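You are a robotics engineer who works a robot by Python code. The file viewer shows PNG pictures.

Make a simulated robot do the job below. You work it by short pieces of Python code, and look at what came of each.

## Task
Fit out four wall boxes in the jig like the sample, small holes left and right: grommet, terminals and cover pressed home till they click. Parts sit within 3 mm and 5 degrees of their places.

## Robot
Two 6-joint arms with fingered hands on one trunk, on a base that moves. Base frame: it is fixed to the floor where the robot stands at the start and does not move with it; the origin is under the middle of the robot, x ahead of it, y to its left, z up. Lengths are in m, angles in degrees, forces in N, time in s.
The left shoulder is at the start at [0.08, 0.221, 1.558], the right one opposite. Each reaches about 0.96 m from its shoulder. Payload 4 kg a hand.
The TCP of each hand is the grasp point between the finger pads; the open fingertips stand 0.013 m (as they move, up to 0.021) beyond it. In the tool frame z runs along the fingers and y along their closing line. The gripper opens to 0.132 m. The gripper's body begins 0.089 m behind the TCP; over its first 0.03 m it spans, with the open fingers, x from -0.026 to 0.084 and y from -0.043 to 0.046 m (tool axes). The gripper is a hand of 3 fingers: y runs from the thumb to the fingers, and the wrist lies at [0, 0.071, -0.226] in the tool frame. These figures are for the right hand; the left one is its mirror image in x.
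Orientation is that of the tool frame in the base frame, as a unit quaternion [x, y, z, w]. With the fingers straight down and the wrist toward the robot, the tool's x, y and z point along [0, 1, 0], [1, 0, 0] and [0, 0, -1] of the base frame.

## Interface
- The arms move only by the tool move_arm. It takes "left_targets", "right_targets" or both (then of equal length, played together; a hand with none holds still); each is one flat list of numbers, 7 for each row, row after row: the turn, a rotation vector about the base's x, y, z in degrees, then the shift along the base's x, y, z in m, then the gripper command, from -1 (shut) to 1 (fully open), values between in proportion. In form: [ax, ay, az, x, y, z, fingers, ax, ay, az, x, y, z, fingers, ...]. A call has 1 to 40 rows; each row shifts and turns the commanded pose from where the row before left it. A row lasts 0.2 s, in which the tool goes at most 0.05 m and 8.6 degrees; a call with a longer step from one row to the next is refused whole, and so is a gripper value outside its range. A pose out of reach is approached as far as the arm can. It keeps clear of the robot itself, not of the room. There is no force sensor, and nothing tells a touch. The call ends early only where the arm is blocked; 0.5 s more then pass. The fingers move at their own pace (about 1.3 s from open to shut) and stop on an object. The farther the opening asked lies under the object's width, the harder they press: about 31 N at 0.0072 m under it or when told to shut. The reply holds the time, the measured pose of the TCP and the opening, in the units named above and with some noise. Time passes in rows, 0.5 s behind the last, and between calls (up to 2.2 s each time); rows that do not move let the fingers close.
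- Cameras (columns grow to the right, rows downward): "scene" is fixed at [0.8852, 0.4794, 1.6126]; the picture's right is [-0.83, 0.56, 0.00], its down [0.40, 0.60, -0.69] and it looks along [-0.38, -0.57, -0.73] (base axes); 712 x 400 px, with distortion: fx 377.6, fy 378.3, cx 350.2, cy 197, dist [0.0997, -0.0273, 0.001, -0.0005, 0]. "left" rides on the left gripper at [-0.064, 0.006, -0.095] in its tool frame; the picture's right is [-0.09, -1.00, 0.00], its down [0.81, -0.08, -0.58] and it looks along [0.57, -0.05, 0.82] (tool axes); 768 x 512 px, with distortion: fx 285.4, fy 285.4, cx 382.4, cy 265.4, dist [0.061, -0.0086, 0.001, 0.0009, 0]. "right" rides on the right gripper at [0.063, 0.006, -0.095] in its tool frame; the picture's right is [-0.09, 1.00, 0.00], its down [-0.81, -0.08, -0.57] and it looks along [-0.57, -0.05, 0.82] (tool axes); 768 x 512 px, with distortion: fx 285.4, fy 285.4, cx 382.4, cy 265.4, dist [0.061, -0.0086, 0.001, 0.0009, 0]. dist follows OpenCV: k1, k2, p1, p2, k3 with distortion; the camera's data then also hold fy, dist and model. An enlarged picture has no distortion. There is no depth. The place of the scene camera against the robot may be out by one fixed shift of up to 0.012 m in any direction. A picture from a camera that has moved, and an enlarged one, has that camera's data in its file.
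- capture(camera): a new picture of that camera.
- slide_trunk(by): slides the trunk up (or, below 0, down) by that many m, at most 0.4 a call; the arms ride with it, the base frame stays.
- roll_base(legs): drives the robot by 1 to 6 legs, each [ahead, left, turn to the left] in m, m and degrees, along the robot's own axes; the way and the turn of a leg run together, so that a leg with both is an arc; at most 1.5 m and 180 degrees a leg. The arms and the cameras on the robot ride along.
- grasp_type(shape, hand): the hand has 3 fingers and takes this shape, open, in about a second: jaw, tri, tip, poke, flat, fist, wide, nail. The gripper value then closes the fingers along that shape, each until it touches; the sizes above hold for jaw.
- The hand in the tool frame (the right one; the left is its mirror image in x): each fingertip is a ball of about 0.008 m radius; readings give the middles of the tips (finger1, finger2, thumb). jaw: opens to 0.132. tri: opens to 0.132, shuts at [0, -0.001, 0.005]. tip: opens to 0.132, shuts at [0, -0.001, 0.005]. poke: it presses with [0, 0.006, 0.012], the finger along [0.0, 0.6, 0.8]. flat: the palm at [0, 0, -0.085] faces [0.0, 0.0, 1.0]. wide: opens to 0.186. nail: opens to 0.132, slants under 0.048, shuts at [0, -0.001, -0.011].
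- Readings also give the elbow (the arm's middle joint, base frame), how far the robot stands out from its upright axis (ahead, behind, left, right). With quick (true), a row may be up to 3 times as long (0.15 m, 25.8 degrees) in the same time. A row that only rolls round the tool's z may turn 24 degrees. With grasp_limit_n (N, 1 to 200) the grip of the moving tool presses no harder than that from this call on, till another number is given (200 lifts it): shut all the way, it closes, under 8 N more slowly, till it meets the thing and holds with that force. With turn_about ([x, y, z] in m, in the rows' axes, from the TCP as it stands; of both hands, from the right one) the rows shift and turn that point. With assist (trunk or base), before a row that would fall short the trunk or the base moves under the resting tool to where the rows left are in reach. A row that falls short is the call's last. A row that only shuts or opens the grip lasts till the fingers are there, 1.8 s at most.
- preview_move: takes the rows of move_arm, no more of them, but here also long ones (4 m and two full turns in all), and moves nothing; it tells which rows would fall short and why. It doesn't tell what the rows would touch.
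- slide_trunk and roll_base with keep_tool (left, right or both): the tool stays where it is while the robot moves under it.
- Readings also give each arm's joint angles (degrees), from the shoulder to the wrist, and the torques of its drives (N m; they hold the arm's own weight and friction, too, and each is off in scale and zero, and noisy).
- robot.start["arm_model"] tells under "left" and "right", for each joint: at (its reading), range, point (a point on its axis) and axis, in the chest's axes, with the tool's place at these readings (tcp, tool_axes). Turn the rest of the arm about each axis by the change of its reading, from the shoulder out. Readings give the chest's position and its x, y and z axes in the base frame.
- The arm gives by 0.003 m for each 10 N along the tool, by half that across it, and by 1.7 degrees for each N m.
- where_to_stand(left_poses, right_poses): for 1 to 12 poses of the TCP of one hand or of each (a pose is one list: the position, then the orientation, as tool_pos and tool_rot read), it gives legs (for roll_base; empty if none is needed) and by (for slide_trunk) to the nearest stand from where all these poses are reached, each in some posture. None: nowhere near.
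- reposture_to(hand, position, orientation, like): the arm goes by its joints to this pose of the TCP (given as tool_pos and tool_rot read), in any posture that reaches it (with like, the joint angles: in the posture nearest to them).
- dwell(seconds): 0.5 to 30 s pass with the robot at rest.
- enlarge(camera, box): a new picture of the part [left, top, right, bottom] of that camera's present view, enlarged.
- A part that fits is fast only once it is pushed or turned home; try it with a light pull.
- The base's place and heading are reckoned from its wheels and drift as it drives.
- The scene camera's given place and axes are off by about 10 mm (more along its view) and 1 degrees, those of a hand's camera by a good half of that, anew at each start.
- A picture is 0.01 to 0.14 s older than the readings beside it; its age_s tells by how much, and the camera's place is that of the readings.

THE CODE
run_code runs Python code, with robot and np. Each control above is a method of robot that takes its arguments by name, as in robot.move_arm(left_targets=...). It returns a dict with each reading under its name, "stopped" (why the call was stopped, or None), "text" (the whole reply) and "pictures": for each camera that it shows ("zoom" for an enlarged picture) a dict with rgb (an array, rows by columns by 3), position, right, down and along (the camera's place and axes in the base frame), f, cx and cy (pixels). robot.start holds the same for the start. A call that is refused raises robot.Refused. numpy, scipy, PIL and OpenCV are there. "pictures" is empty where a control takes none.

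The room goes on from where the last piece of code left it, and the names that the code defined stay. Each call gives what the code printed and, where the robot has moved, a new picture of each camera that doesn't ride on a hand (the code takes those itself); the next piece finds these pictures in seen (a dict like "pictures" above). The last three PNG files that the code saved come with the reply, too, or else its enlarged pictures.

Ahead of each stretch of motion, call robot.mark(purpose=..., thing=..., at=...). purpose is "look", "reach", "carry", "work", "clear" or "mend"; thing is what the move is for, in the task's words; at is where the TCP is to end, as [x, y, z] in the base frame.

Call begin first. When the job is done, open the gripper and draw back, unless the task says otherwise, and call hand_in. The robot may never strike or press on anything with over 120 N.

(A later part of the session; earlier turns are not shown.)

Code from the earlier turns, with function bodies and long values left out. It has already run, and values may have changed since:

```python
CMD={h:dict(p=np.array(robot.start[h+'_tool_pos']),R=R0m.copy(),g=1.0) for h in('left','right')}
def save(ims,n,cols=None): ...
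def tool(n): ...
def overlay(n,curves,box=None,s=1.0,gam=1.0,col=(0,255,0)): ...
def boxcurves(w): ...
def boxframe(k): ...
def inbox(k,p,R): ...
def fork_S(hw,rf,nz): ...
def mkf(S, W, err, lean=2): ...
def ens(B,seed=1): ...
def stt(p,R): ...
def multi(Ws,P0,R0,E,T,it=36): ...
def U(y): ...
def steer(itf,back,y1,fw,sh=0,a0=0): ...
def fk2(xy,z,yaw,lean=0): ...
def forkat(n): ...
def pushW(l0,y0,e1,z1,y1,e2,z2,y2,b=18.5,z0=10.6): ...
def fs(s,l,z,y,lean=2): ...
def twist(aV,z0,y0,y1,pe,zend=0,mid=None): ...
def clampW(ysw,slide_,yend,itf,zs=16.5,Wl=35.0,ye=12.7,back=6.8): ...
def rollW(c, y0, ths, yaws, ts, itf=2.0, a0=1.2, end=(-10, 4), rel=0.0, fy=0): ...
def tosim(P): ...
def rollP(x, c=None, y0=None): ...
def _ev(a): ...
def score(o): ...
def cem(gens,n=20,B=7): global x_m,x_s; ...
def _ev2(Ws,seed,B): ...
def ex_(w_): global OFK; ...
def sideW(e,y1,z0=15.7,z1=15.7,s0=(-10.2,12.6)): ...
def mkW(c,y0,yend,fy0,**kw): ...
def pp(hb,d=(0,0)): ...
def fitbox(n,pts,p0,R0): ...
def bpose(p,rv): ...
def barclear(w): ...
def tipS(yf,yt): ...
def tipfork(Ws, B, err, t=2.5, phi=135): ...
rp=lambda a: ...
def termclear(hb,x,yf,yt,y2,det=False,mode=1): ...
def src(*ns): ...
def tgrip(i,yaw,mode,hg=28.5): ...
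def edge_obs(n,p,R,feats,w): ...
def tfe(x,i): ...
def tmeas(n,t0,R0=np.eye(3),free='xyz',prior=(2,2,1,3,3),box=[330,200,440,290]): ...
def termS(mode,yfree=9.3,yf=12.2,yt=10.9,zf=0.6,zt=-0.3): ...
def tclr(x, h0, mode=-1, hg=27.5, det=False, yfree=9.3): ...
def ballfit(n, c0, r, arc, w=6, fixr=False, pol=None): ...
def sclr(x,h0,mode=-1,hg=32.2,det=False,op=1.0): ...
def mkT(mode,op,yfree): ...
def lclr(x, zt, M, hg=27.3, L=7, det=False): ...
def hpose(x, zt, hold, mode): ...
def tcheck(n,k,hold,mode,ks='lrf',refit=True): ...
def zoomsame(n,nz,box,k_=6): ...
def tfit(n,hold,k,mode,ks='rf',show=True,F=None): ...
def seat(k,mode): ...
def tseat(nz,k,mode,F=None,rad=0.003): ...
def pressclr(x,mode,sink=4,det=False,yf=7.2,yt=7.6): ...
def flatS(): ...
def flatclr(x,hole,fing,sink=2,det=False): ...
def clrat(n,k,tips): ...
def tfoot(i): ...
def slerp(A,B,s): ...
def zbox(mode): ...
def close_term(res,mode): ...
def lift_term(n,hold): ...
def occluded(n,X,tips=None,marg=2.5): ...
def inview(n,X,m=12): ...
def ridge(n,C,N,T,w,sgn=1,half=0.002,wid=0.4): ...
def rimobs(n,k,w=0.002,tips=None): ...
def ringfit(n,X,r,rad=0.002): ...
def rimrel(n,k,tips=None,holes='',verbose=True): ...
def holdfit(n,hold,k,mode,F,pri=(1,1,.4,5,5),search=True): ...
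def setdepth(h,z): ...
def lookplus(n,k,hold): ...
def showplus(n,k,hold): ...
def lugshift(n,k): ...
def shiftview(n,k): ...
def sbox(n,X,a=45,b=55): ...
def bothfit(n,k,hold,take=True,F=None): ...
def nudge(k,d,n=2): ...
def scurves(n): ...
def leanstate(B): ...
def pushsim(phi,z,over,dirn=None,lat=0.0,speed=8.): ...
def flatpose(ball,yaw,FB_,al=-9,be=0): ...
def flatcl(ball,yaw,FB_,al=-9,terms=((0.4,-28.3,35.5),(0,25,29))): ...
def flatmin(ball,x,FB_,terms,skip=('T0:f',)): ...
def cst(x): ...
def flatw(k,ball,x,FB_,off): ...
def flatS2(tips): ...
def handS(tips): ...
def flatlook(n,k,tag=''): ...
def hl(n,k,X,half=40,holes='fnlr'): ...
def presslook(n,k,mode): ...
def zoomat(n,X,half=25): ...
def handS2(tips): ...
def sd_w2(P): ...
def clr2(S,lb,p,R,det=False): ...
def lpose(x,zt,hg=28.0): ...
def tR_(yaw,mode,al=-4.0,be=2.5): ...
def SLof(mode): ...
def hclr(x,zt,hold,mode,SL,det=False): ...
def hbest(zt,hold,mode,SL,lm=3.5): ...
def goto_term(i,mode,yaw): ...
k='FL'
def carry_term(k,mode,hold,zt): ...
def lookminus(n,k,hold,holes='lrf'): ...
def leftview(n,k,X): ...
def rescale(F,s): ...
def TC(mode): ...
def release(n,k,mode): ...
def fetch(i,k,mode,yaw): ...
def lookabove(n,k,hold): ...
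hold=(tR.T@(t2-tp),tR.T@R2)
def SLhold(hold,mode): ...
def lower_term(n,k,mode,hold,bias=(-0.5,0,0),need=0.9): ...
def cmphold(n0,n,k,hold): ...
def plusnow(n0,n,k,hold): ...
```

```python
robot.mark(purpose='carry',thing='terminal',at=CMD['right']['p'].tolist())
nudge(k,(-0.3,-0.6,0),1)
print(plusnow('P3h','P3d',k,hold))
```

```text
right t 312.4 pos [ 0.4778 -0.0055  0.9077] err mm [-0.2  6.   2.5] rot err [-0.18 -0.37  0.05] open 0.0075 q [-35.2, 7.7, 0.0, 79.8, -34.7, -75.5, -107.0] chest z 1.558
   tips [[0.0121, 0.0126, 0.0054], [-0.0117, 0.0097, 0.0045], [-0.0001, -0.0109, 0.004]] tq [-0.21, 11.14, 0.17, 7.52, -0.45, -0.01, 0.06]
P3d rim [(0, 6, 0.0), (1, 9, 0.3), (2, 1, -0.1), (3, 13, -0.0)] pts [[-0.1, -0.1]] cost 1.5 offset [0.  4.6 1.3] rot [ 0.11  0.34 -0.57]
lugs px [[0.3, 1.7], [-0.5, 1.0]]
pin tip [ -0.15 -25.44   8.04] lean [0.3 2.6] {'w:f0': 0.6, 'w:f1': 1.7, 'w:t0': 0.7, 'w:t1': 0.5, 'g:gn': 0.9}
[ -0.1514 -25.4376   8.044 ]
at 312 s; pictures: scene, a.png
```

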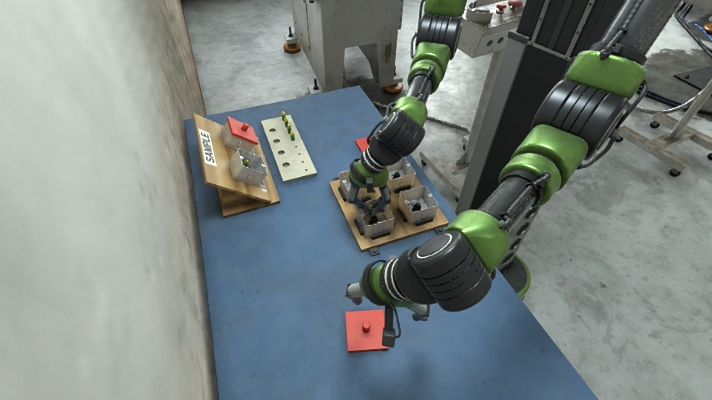

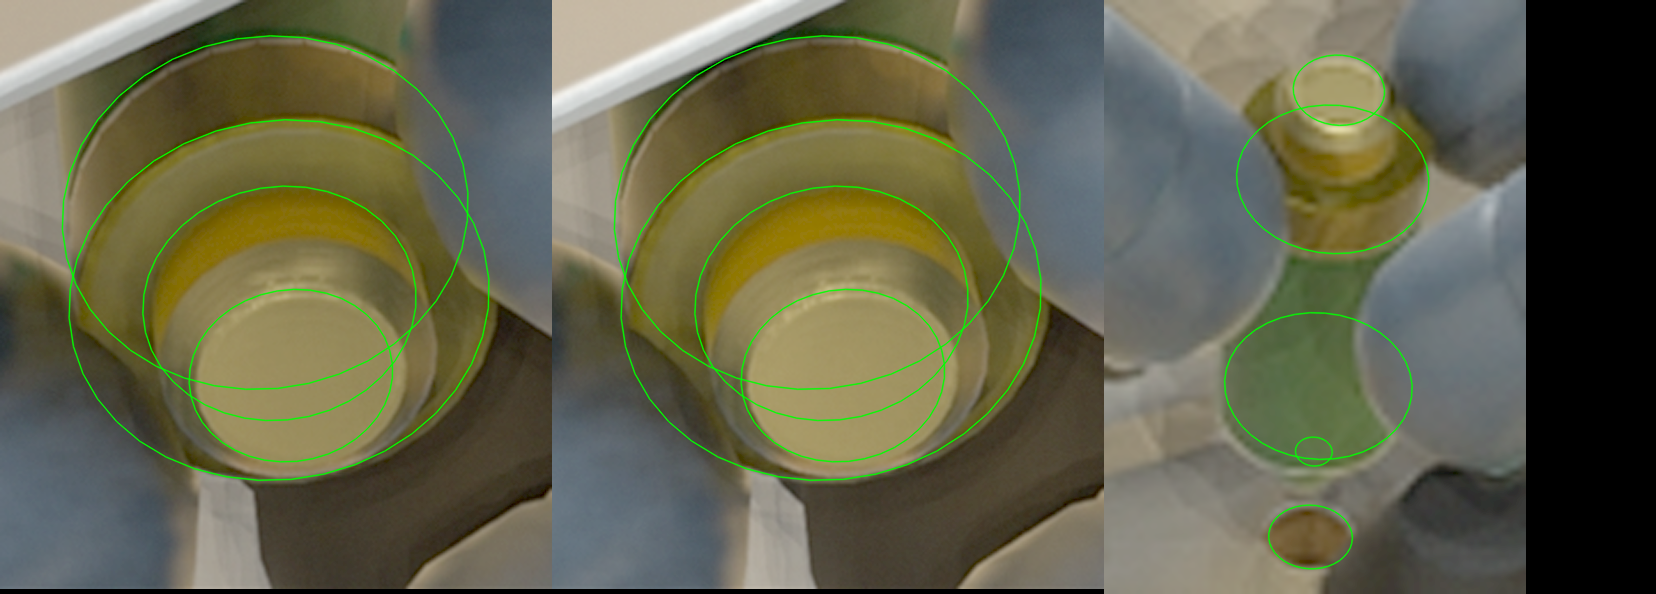

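```python
release('P3r',k,1)
```

```text
right t 313.9 pos [ 0.4773 -0.0065  0.9073] err mm [-0.7  5.   2.1] rot err [-0.18 -0.37  0.05] open 0.0135 q [-35.2, 7.7, 0.0, 79.9, -34.7, -75.6, -107.0] chest z 1.558
   tips [[0.0122, 0.0159, 0.0049], [-0.0118, 0.0124, 0.0043], [0.0003, -0.0139, 0.0031]] tq [0.54, 10.98, -0.05, 7.48, -0.53, -0.02, 0.03]
P3r rim [(0, 6, -0.0), (1, 10, 0.1), (2, 1, -0.1), (3, 12, 0.2)] pts [[-0.1, -0.1]] cost 1.7 offset [-0.5  4.7  2.1] rot [ 0.15  0.38 -0.6 ]
at 314 s; pictures: scene, a.png
```

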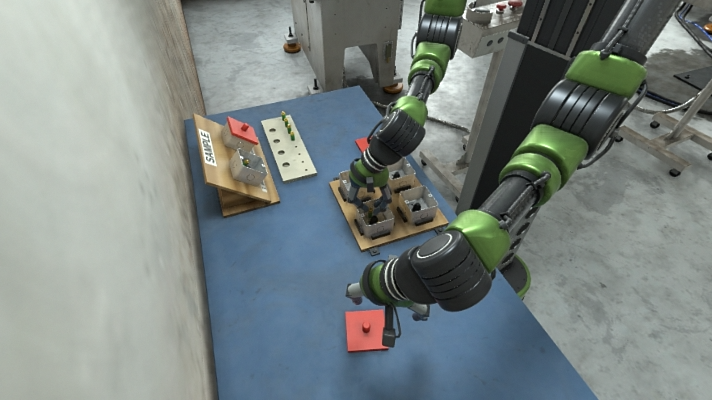

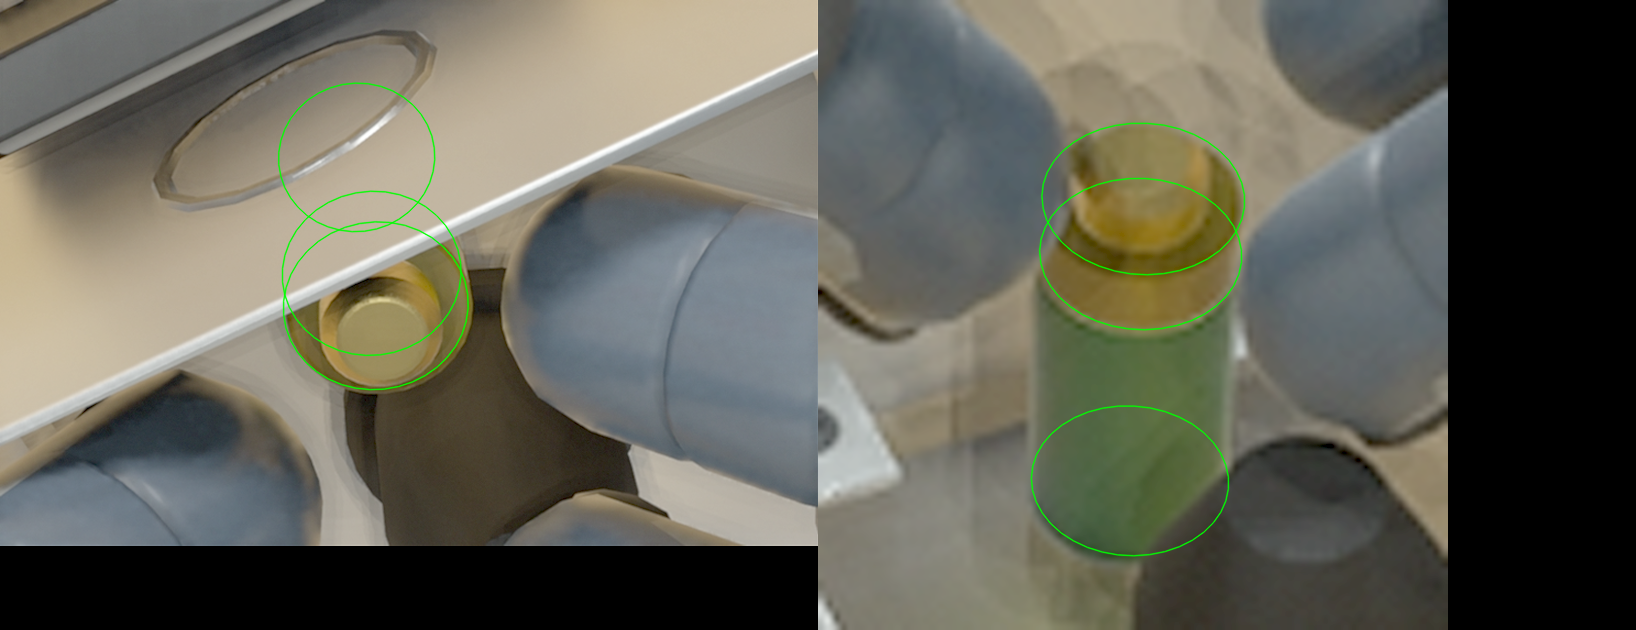

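```python
k='NL';mode=-1
hold=fetch(4,k,mode,135)
if hold is not None:
    hold,tipb=lookminus('P4h',k,hold)
```

```text
right t 317.7 pos [ 0.4763 -0.4155  0.895 ] err mm [-0.2  5.1  1.6] rot err [-0.03 -0.    0.09] open 0.0166 q [22.4, 2.0, 0.0, 84.8, -18.4, -54.7, -152.0] chest z 1.5569
fit [ 0.4808 -0.4126  0.8618] tilt [0. 0.] [('P4', [(0, 0.1, 0.2), (1, -0.1, 0.1), (2, 0.0, 0.2), (3, -0.1, 0.6)])]
head in tool [-5.6 -0.2  5.3] want [-6.2  0.3  4.4] offset [0.6 4.  1.1] foot [ 0.5 -1.5 -0.3] [[0.0122, 0.0159, 0.0049], [-0.0119, 0.0166, 0.0051], [-0.0004, -0.0172, 0.0041]]
right t 319.2 pos [ 0.4769 -0.4169  0.8947] err mm [0.5 4.4 2.1] rot err [-0.1  -0.15 -0.01] open 0.0066 q [22.5, 2.1, 0.0, 84.5, -18.4, -54.5, -152.0] chest z 1.5569
   tips [[0.0128, 0.0114, 0.0052], [-0.0113, 0.0121, 0.0048], [0.0001, -0.0114, 0.0041]] tq [1.02, 9.73, 0.09, 7.55, -0.19, 0.29, 0.06]
fit [ 0.4811 -0.4127  0.8623] tilt [-0.6  1.6] [('P4b', [(0, -0.1, 0.4), (1, -0.1, 0.5), (2, -0.4, 0.8), (3, -0.7, 1.0)])]
head in tool [-6.5  1.2  5. ]
right t 320.3 pos [ 0.4764 -0.4164  0.9082] err mm [-0.   4.9  1.6] rot err [-0.1  -0.15 -0.01] open 0.0065 q [22.4, 1.8, 0.0, 87.1, -17.9, -56.6, -152.8] chest z 1.5569
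   tips [[0.0128, 0.0114, 0.0052], [-0.0118, 0.012, 0.0059], [0.0001, -0.0123, 0.004]] tq [0.5, 9.8, 0.07, 8.25, -0.12, 0.17, -0.03]
fit [ 0.4806 -0.4135  0.8758] tilt [-0.1  3. ] [('P4c', [(0, -0.1, 0.1), (1, 0.0, 0.5), (2, -0.5, 0.5), (3, -0.7, 0.9)])]
head moved [ 0.2 -0.1 -0.3]
[199.    2.   -1.3] 0.8
right t 324.6 pos [0.3671 0.0576 0.9229] err mm [-1.8  4.7  4.2] rot err [ 0.15 -0.16 -0.05] open 0.0065 q [-49.3, -4.2, 0.0, 95.8, -25.9, -65.7, -129.7] chest z 1.5564
P4h rim [(0, 11, -0.0), (1, 2, 0.3), (2, 6, -0.0), (3, 9, 0.4)] pts [[0.5, 0.0], [0.3, 0.4], [-0.6, -0.5], [-0.1, -0.1]] cost 8.6 offset [-1.3  3.7  2.5] rot [-0.11  0.03  0.62]
fit [0.3667 0.064  0.8895] tilt [-1.8 -2. ] [('P4hz', [(0, -0.0, 0.2), (1, 0.3, 0.4), (2, 0.1, 1.6), (3, -0.4, 0.8)])]
pin tip [-0.99 23.75 21.47] lean [-1.3 -2.4] head [-6.5  0.9  4.8] foot [-6.6 -2.  31.8] was [-6.5 -1.8 31.8]
at 325 s; pictures: scene, b.png, a.png
```

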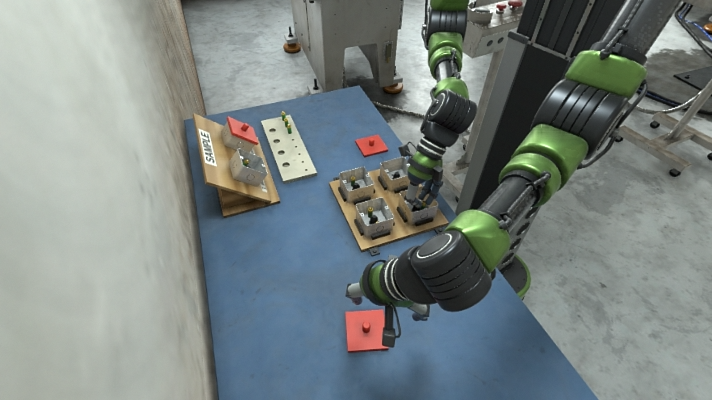

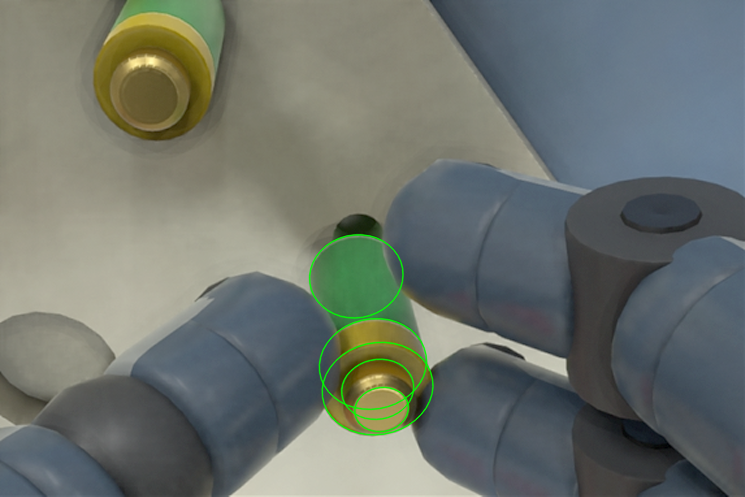

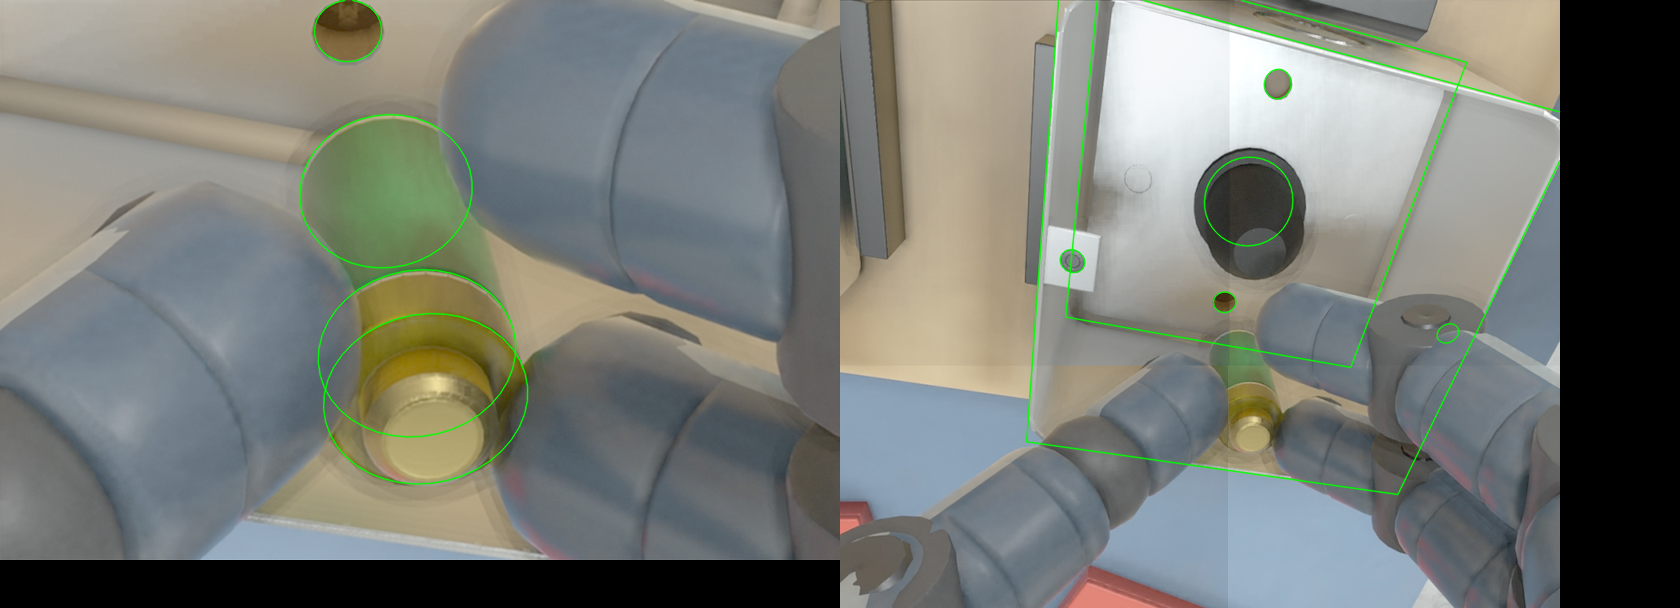

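```python
lower_term('P4h',k,mode,hold,bias=(0,0,0),need=0.9)
hold2,tipb=lookminus('P4d',k,hold,'rf')
print(clr2(*SLhold(hold2,-1),*inbox(k,*tool('P4d')),det=2))
```

```text
zt 7 [199.2   2.   -1. ] 1.2 {'w:g0': 1.2, 'w:g1': 1.8, 'w:t0': 1.4, 'w:t1': 1.2, 'g:fn': 1.2}
right t 325.7 pos [0.3703 0.0594 0.9068] err mm [-0.1  5.3  2.5] rot err [-0.01 -0.19 -0.12] open 0.0065 q [-49.2, -3.2, 0.0, 92.5, -26.5, -64.3, -128.4] chest z 1.5564
   tips [[0.0128, 0.0114, 0.0052], [-0.0118, 0.012, 0.0059], [0.0001, -0.0123, 0.004]] tq [-0.04, 8.75, 0.05, 7.12, -0.38, 0.29, 0.11]
P4d rim [(0, 9, 0.0), (1, 8, -0.2), (2, 6, -0.2), (3, 10, 0.6)] pts [[0.3, 0.5], [-0.2, -0.6], [-0.1, -0.2]] cost 7.3 offset [-0.4  3.8  3.1] rot [-0.13 -0.15  0.63]
fit [0.369  0.065  0.8756] tilt [-1.7 -1.5] [('P4dz', [(0, -0.0, 0.2), (1, 0.5, 0.3), (2, -0.8, 1.7), (3, -0.5, 0.9)])]
pin tip [ 1.   25.23  7.55] lean [-1.3 -1.9] head [-6.5  0.9  4.8] foot [-6.6 -2.  31.8] was [-6.6 -2.  31.8]
{'w:g0': 0.8, 'w:t0': 1.3, 'w:t1': 1.1, 'g:fn': 1.8}
at 326 s; pictures: scene, a.png
```

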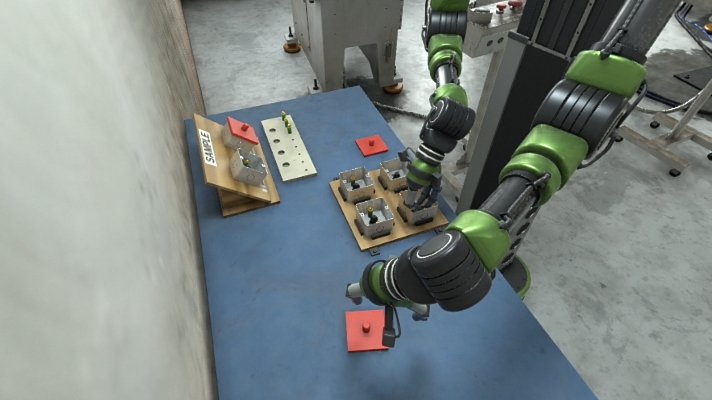

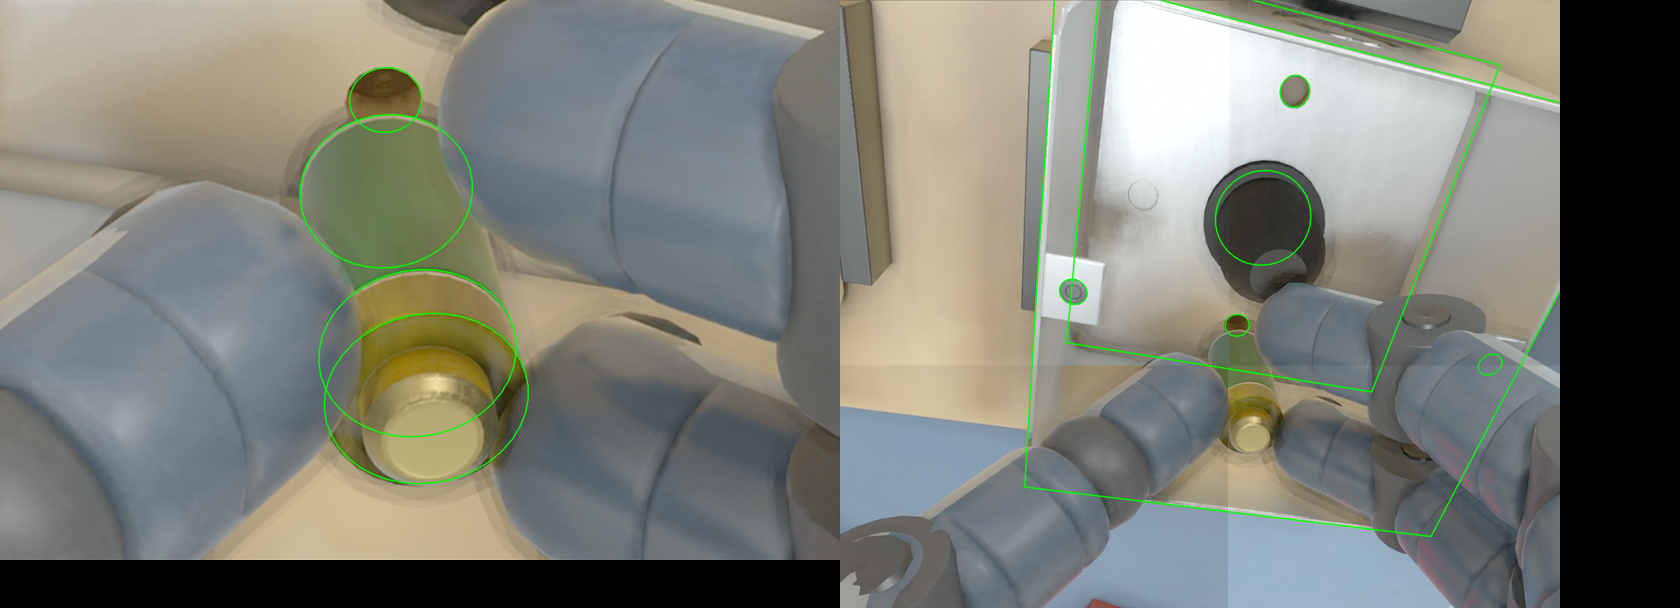

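```python
release('P4r',k,-1)
```

```text
right t 327.0 pos [0.37   0.0598 0.9066] err mm [-0.4  5.7  2.3] rot err [-0.01 -0.35 -0.12] open 0.0132 q [-49.3, -3.2, 0.0, 92.4, -26.5, -64.2, -128.3] chest z 1.5564
   tips [[0.012, 0.0143, 0.0053], [-0.0114, 0.0156, 0.005], [0.0, -0.0138, 0.004]] tq [0.96, 8.13, -0.05, 7.68, -0.6, 0.34, 0.11]
P4r rim [(0, 10, 0.3), (1, 9, -0.2), (2, 5, 0.1), (3, 10, 0.0)] pts [[0.0, -0.0], [-0.1, -0.0]] cost 3.8 offset [-1.4  4.1  2.7] rot [-0.05 -0.02  0.22]
at 327 s; pictures: scene, a.png
```

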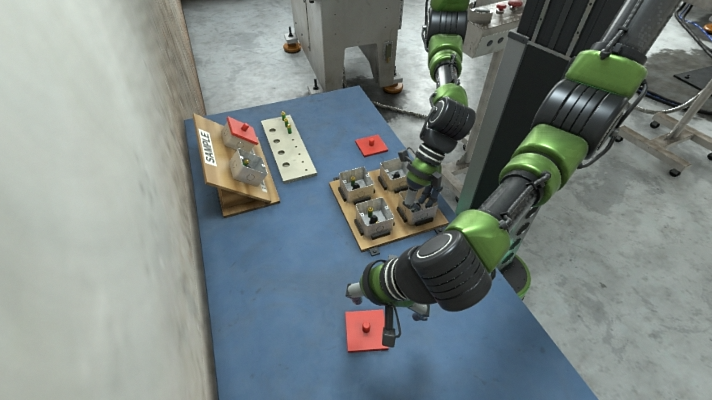

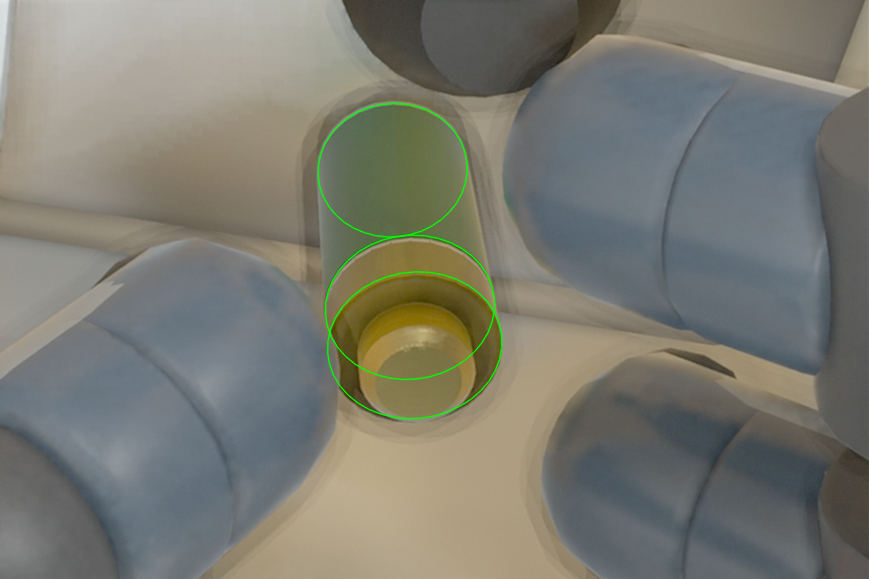

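```python
k='NL';mode=1
hold=fetch(5,k,mode,128)
if hold is not None:
    hold,tipb=lookabove('P5h',k,hold)
```

```text
right t 331.6 pos [ 0.4748 -0.4436  0.8946] err mm [-1.4  6.   1.2] rot err [-0.08 -0.28 -0.12] open 0.0165 q [27.8, 3.0, 0.0, 83.4, -15.4, -52.7, -148.9] chest z 1.5581
fit [ 0.4715 -0.4488  0.8622] tilt [0. 0.] [('P5', [(0, 0.1, 0.2), (1, -0.1, 0.1), (2, -0.0, 0.2), (3, -0.0, 0.3)])]
head in tool [ 7.1 -0.5  4.1] want [6.2 0.3 4.4] offset [0.6 5.1 0.4] foot [ 0.4 -0.9  0.1] [[0.0116, 0.0155, 0.005], [-0.0124, 0.0155, 0.0048], [0.0002, -0.0171, 0.0037]]
right t 333.0 pos [ 0.4757 -0.4456  0.8957] err mm [-0.3  5.1  2.1] rot err [-0.19 -0.32 -0.08] open 0.0079 q [28.1, 3.1, 0.0, 83.4, -15.2, -52.6, -149.2] chest z 1.5581
   tips [[0.0123, 0.012, 0.0051], [-0.0119, 0.0092, 0.0052], [0.0, -0.0128, 0.004]] tq [0.47, 10.62, 0.01, 7.1, -0.17, 0.33, 0.03]
fit [ 0.4721 -0.4498  0.8629] tilt [-0.9  0.4] [('P5b', [(0, 0.0, 0.1), (1, -0.3, 0.5), (2, -0.4, 0.6), (3, -0.0, 0.7)])]
head in tool [5.5 0.5 4.6]
right t 334.3 pos [ 0.4753 -0.4463  0.909 ] err mm [-0.7  4.4  1.4] rot err [-0.19 -0.32 -0.08] open 0.0079 q [28.2, 2.6, 0.0, 86.2, -14.7, -54.9, -150.0] chest z 1.5581
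   tips [[0.0123, 0.012, 0.0051], [-0.0119, 0.0092, 0.0052], [0.0, -0.0128, 0.004]] tq [0.48, 10.57, 0.21, 8.46, -0.14, 0.28, 0.01]
fit [ 0.471  -0.4496  0.8765] tilt [-0.2  0.9] [('P5c', [(0, -0.1, 0.1), (1, -0.0, 0.2), (2, -0.7, 0.3), (3, -0.2, 0.8)])]
head moved [ 0.2 -0.  -0.4]
[161.7   2.6  -0. ] 0.7
right t 338.2 pos [0.3586 0.0228 0.9297] err mm [-1.1  5.2  1.3] rot err [-0.24 -0.28  0.01] open 0.0078 q [-50.0, -4.1, 0.0, 97.0, -36.1, -87.6, -97.0] chest z 1.5573
P5h rim [(0, 4, 0.1), (1, 7, -0.6), (2, 3, 0.1), (3, 15, 0.0)] pts [] cost 1.1 offset [-1.   3.7  0.6] rot [-0.02 -0.02  0.09]
fit [0.355  0.0163 0.8977] tilt [0.3 1.6] [('P5hz', [(0, -0.2, 0.2), (1, -0.3, 0.2), (2, -1.0, 0.6), (3, 0.0, 0.6)])]
pin tip [ -0.72 -25.8   29.66] lean [-0.1  1.6] head [5.6 0.5 4.2] foot [ 6.5 -1.6 31.3] was [ 7.1 -1.7 31.3]
lugs [[-0.5, 2.8], [0.0, 3.5]]
at 338 s; pictures: scene, b.png, a.png
```

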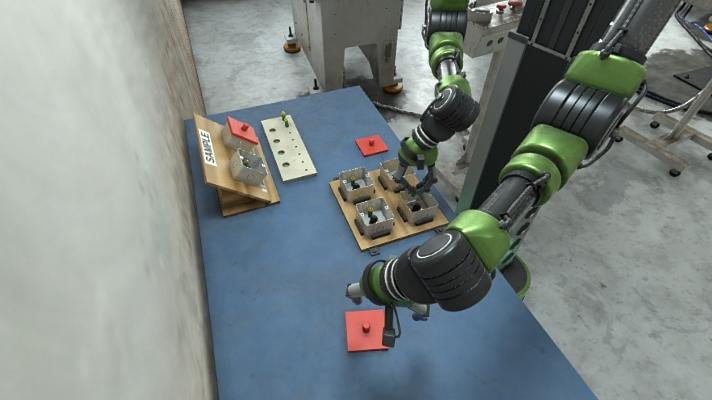

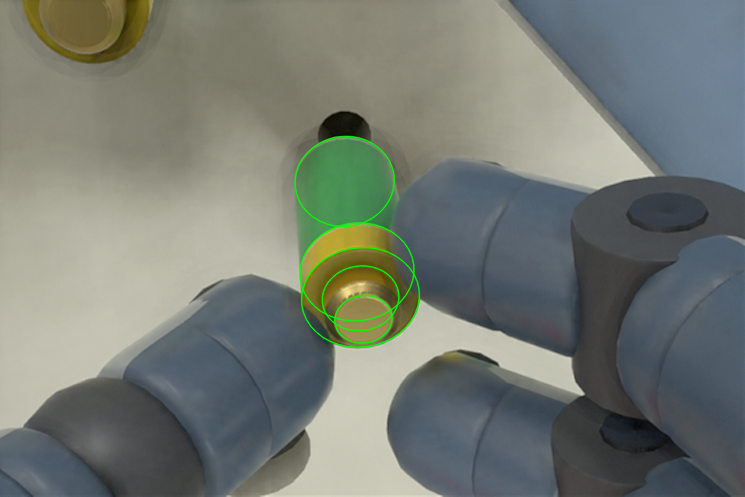

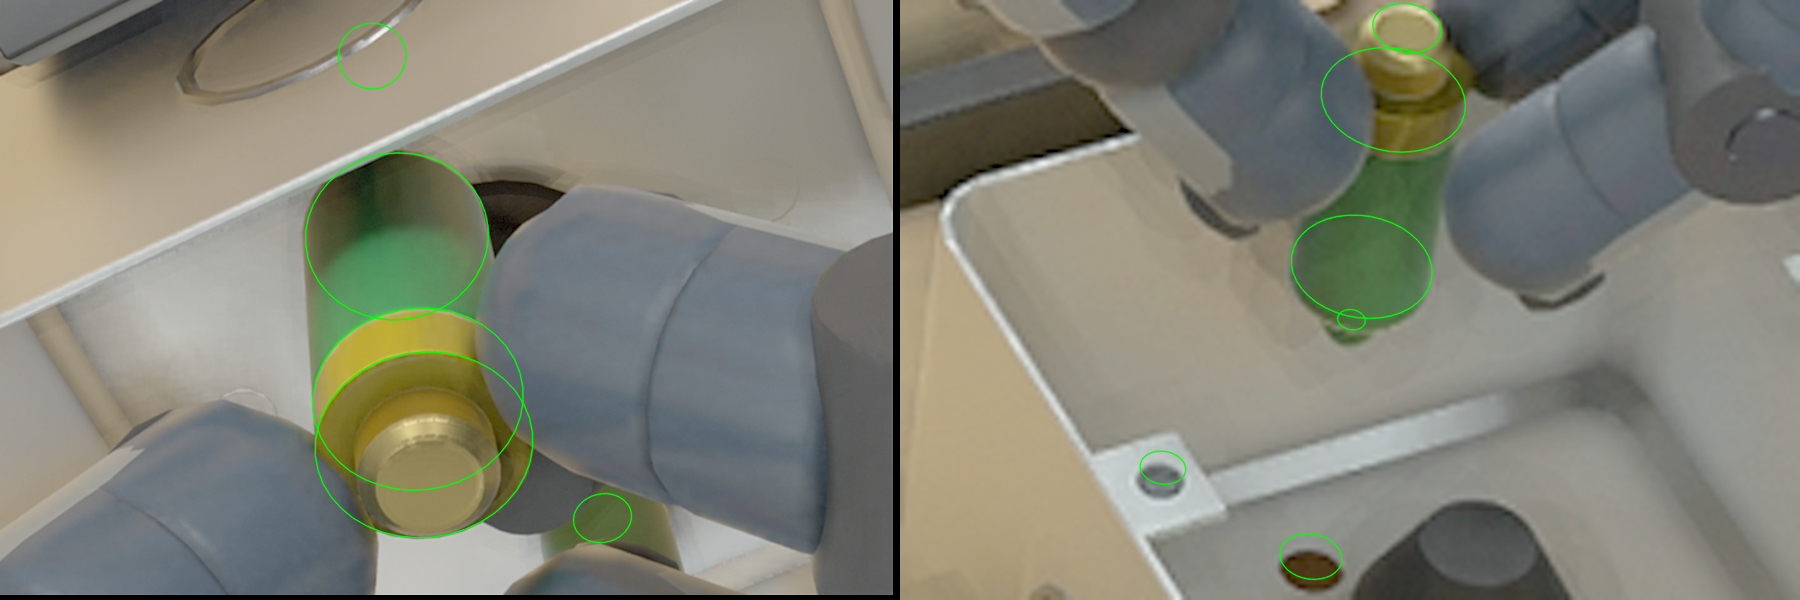

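```python
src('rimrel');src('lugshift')
save([overlay('P5h',boxcurves(boxframe(k)),box=np.array([0,0,1200,930]),s=1.2,gam=.5)],'a.png')
```

```text
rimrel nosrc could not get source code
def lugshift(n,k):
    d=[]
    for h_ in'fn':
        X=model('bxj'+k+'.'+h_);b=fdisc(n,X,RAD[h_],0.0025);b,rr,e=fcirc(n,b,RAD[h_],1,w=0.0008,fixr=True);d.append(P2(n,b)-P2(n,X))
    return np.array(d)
at 338 s; pictures: a.png
```

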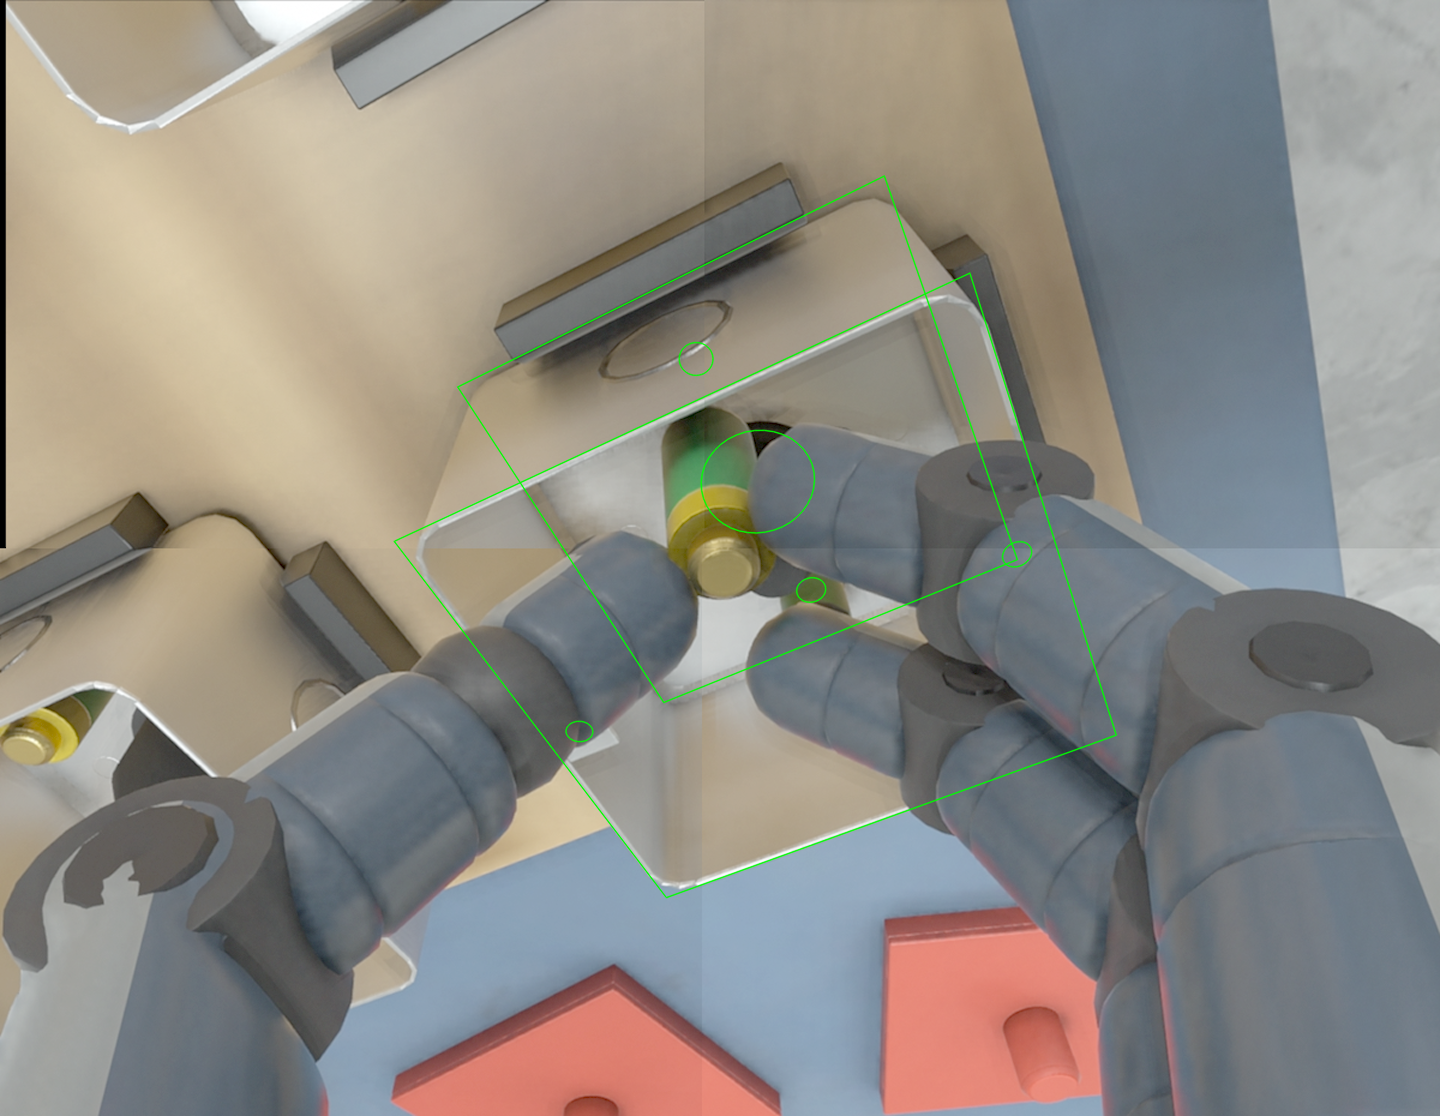

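```python
lower_term('P5h',k,mode,hold,bias=(-0.6,-0.2,0),need=0.9)
tipb=plusnow('P5h','P5d',k,hold)
```

```text
zt 7.5 [160.3   3.   -0. ] 1.0 {'w:f0': 1.1, 'w:f1': 1.3, 'w:t0': 1.1, 'w:t1': 1.1, 'g:gn': 1.0}
right t 339.4 pos [0.3601 0.0245 0.9085] err mm [-0.3  5.6  2.4] rot err [-0.09 -0.26  0.29] open 0.0078 q [-50.5, -2.8, 0.0, 92.0, -36.8, -86.2, -94.3] chest z 1.5573
   tips [[0.0123, 0.012, 0.0051], [-0.012, 0.0095, 0.0045], [0.0, -0.0128, 0.004]] tq [0.83, 7.65, -0.02, 7.05, -0.52, 0.01, 0.1]
P5d rim [(0, 5, 0.5), (1, 9, -0.6), (2, 1, 0.0), (3, 15, -0.0)] pts [[-0.1, 0.1]] cost 2.6 offset [-1.3  4.1  1.8] rot [-0.07  0.04  0.16]
lugs px [[-0.5, 2.8], [0.1, 3.5]]
pin tip [ -0.8  -24.75   8.67] lean [-0.2  2.7] {'w:f0': 1.1, 'w:f1': 1.3, 'w:t0': 1.6}
at 339 s; pictures: scene, a.png
```

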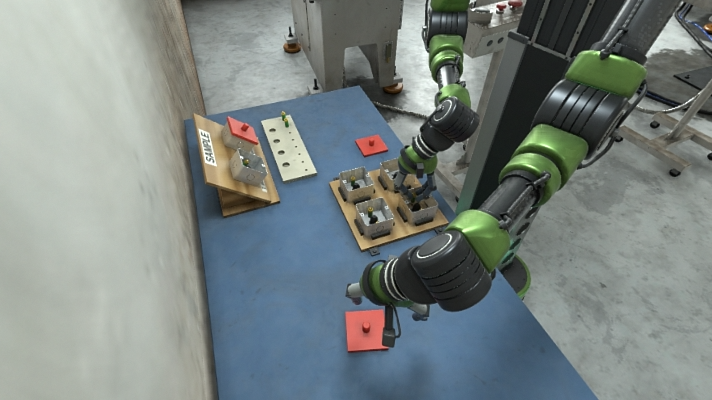

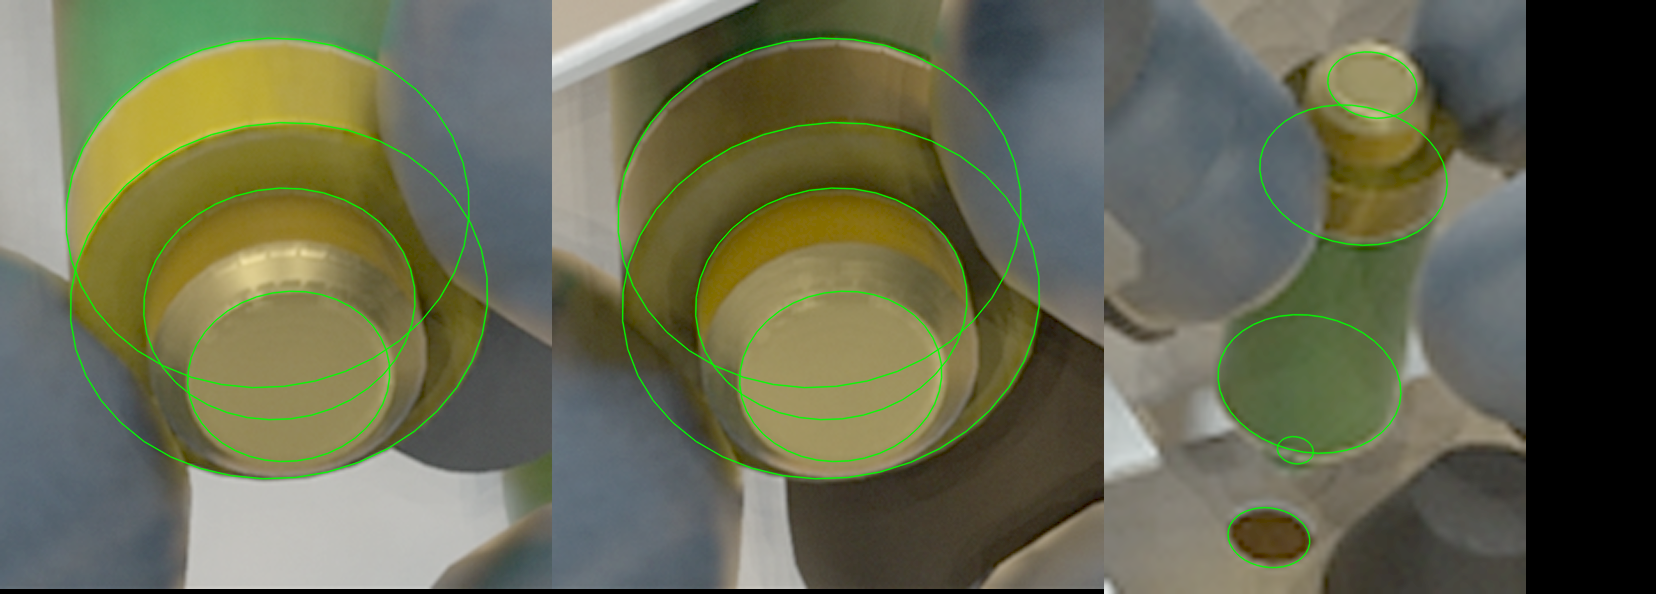

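```python
nudge(k,(0.8,-0.3,-0.8),1)
tipb=plusnow('P5h','P5e',k,hold)
```

```text
right t 339.9 pos [0.3602 0.0241 0.9073] err mm [-0.9  5.7  2. ] rot err [ 0.06 -0.3   0.18] open 0.0078 q [-50.4, -2.8, 0.0, 91.9, -36.8, -86.1, -94.3] chest z 1.5573
   tips [[0.0123, 0.012, 0.0051], [-0.012, 0.0095, 0.0045], [0.0, -0.0128, 0.004]] tq [0.82, 8.43, -0.11, 6.99, -0.48, -0.02, 0.13]
P5e rim [(0, 6, 0.2), (1, 9, -0.8), (2, 1, 0.0), (3, 15, -0.0)] pts [[-0.1, 0.1]] cost 1.9 offset [-1.5  4.3  1.8] rot [-0.05  0.01  0.15]
lugs px [[-0.5, 2.8], [0.1, 3.4]]
pin tip [ -0.28 -24.88   7.81] lean [-0.3  2.7] {'w:f0': 1.0, 'w:f1': 1.0, 'w:t0': 1.2, 'w:t1': 1.4, 'g:gn': 1.4}
at 340 s; pictures: scene, a.png
```

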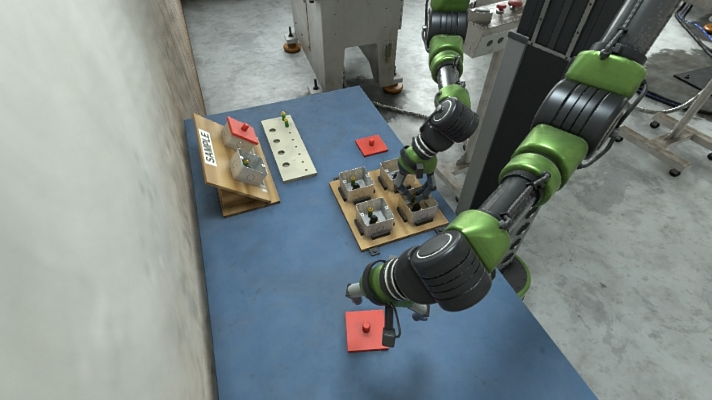

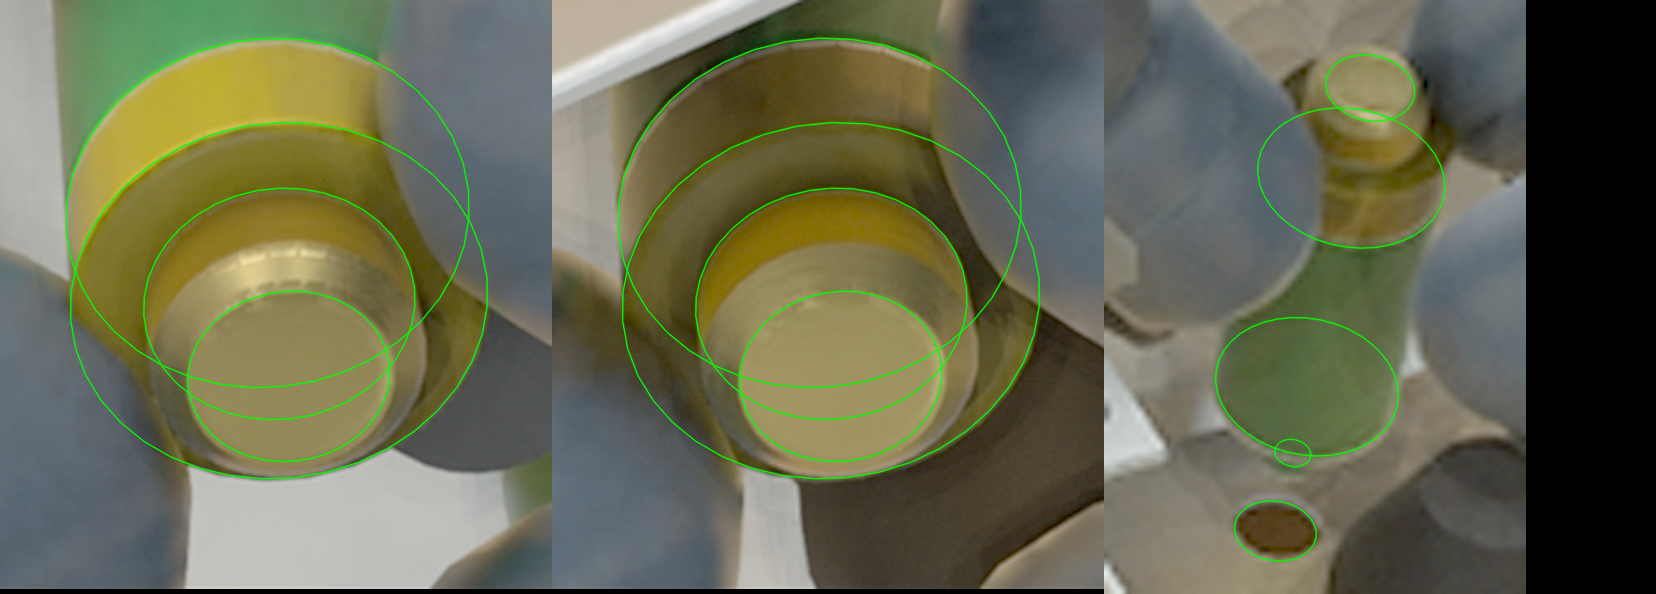

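```python
release('P5r',k,1)
```

```text
right t 341.3 pos [0.3605 0.0238 0.9074] err mm [-0.6  5.4  2.1] rot err [ 0.06 -0.3   0.18] open 0.0133 q [-50.3, -2.8, 0.0, 91.8, -36.8, -86.0, -94.3] chest z 1.5573
   tips [[0.0122, 0.0136, 0.0045], [-0.0115, 0.0121, 0.0049], [0.0003, -0.0159, 0.0027]] tq [0.35, 7.93, -0.15, 6.82, -0.22, -0.12, 0.03]
P5r rim [(0, 4, 0.2), (1, 10, -1.1), (2, 1, -0.0), (3, 13, -0.0)] pts [[-0.1, 0.0]] cost 1.5 offset [-1.   4.1  1.7] rot [-0.1  -0.04  0.25]
at 341 s; pictures: scene, a.png
```

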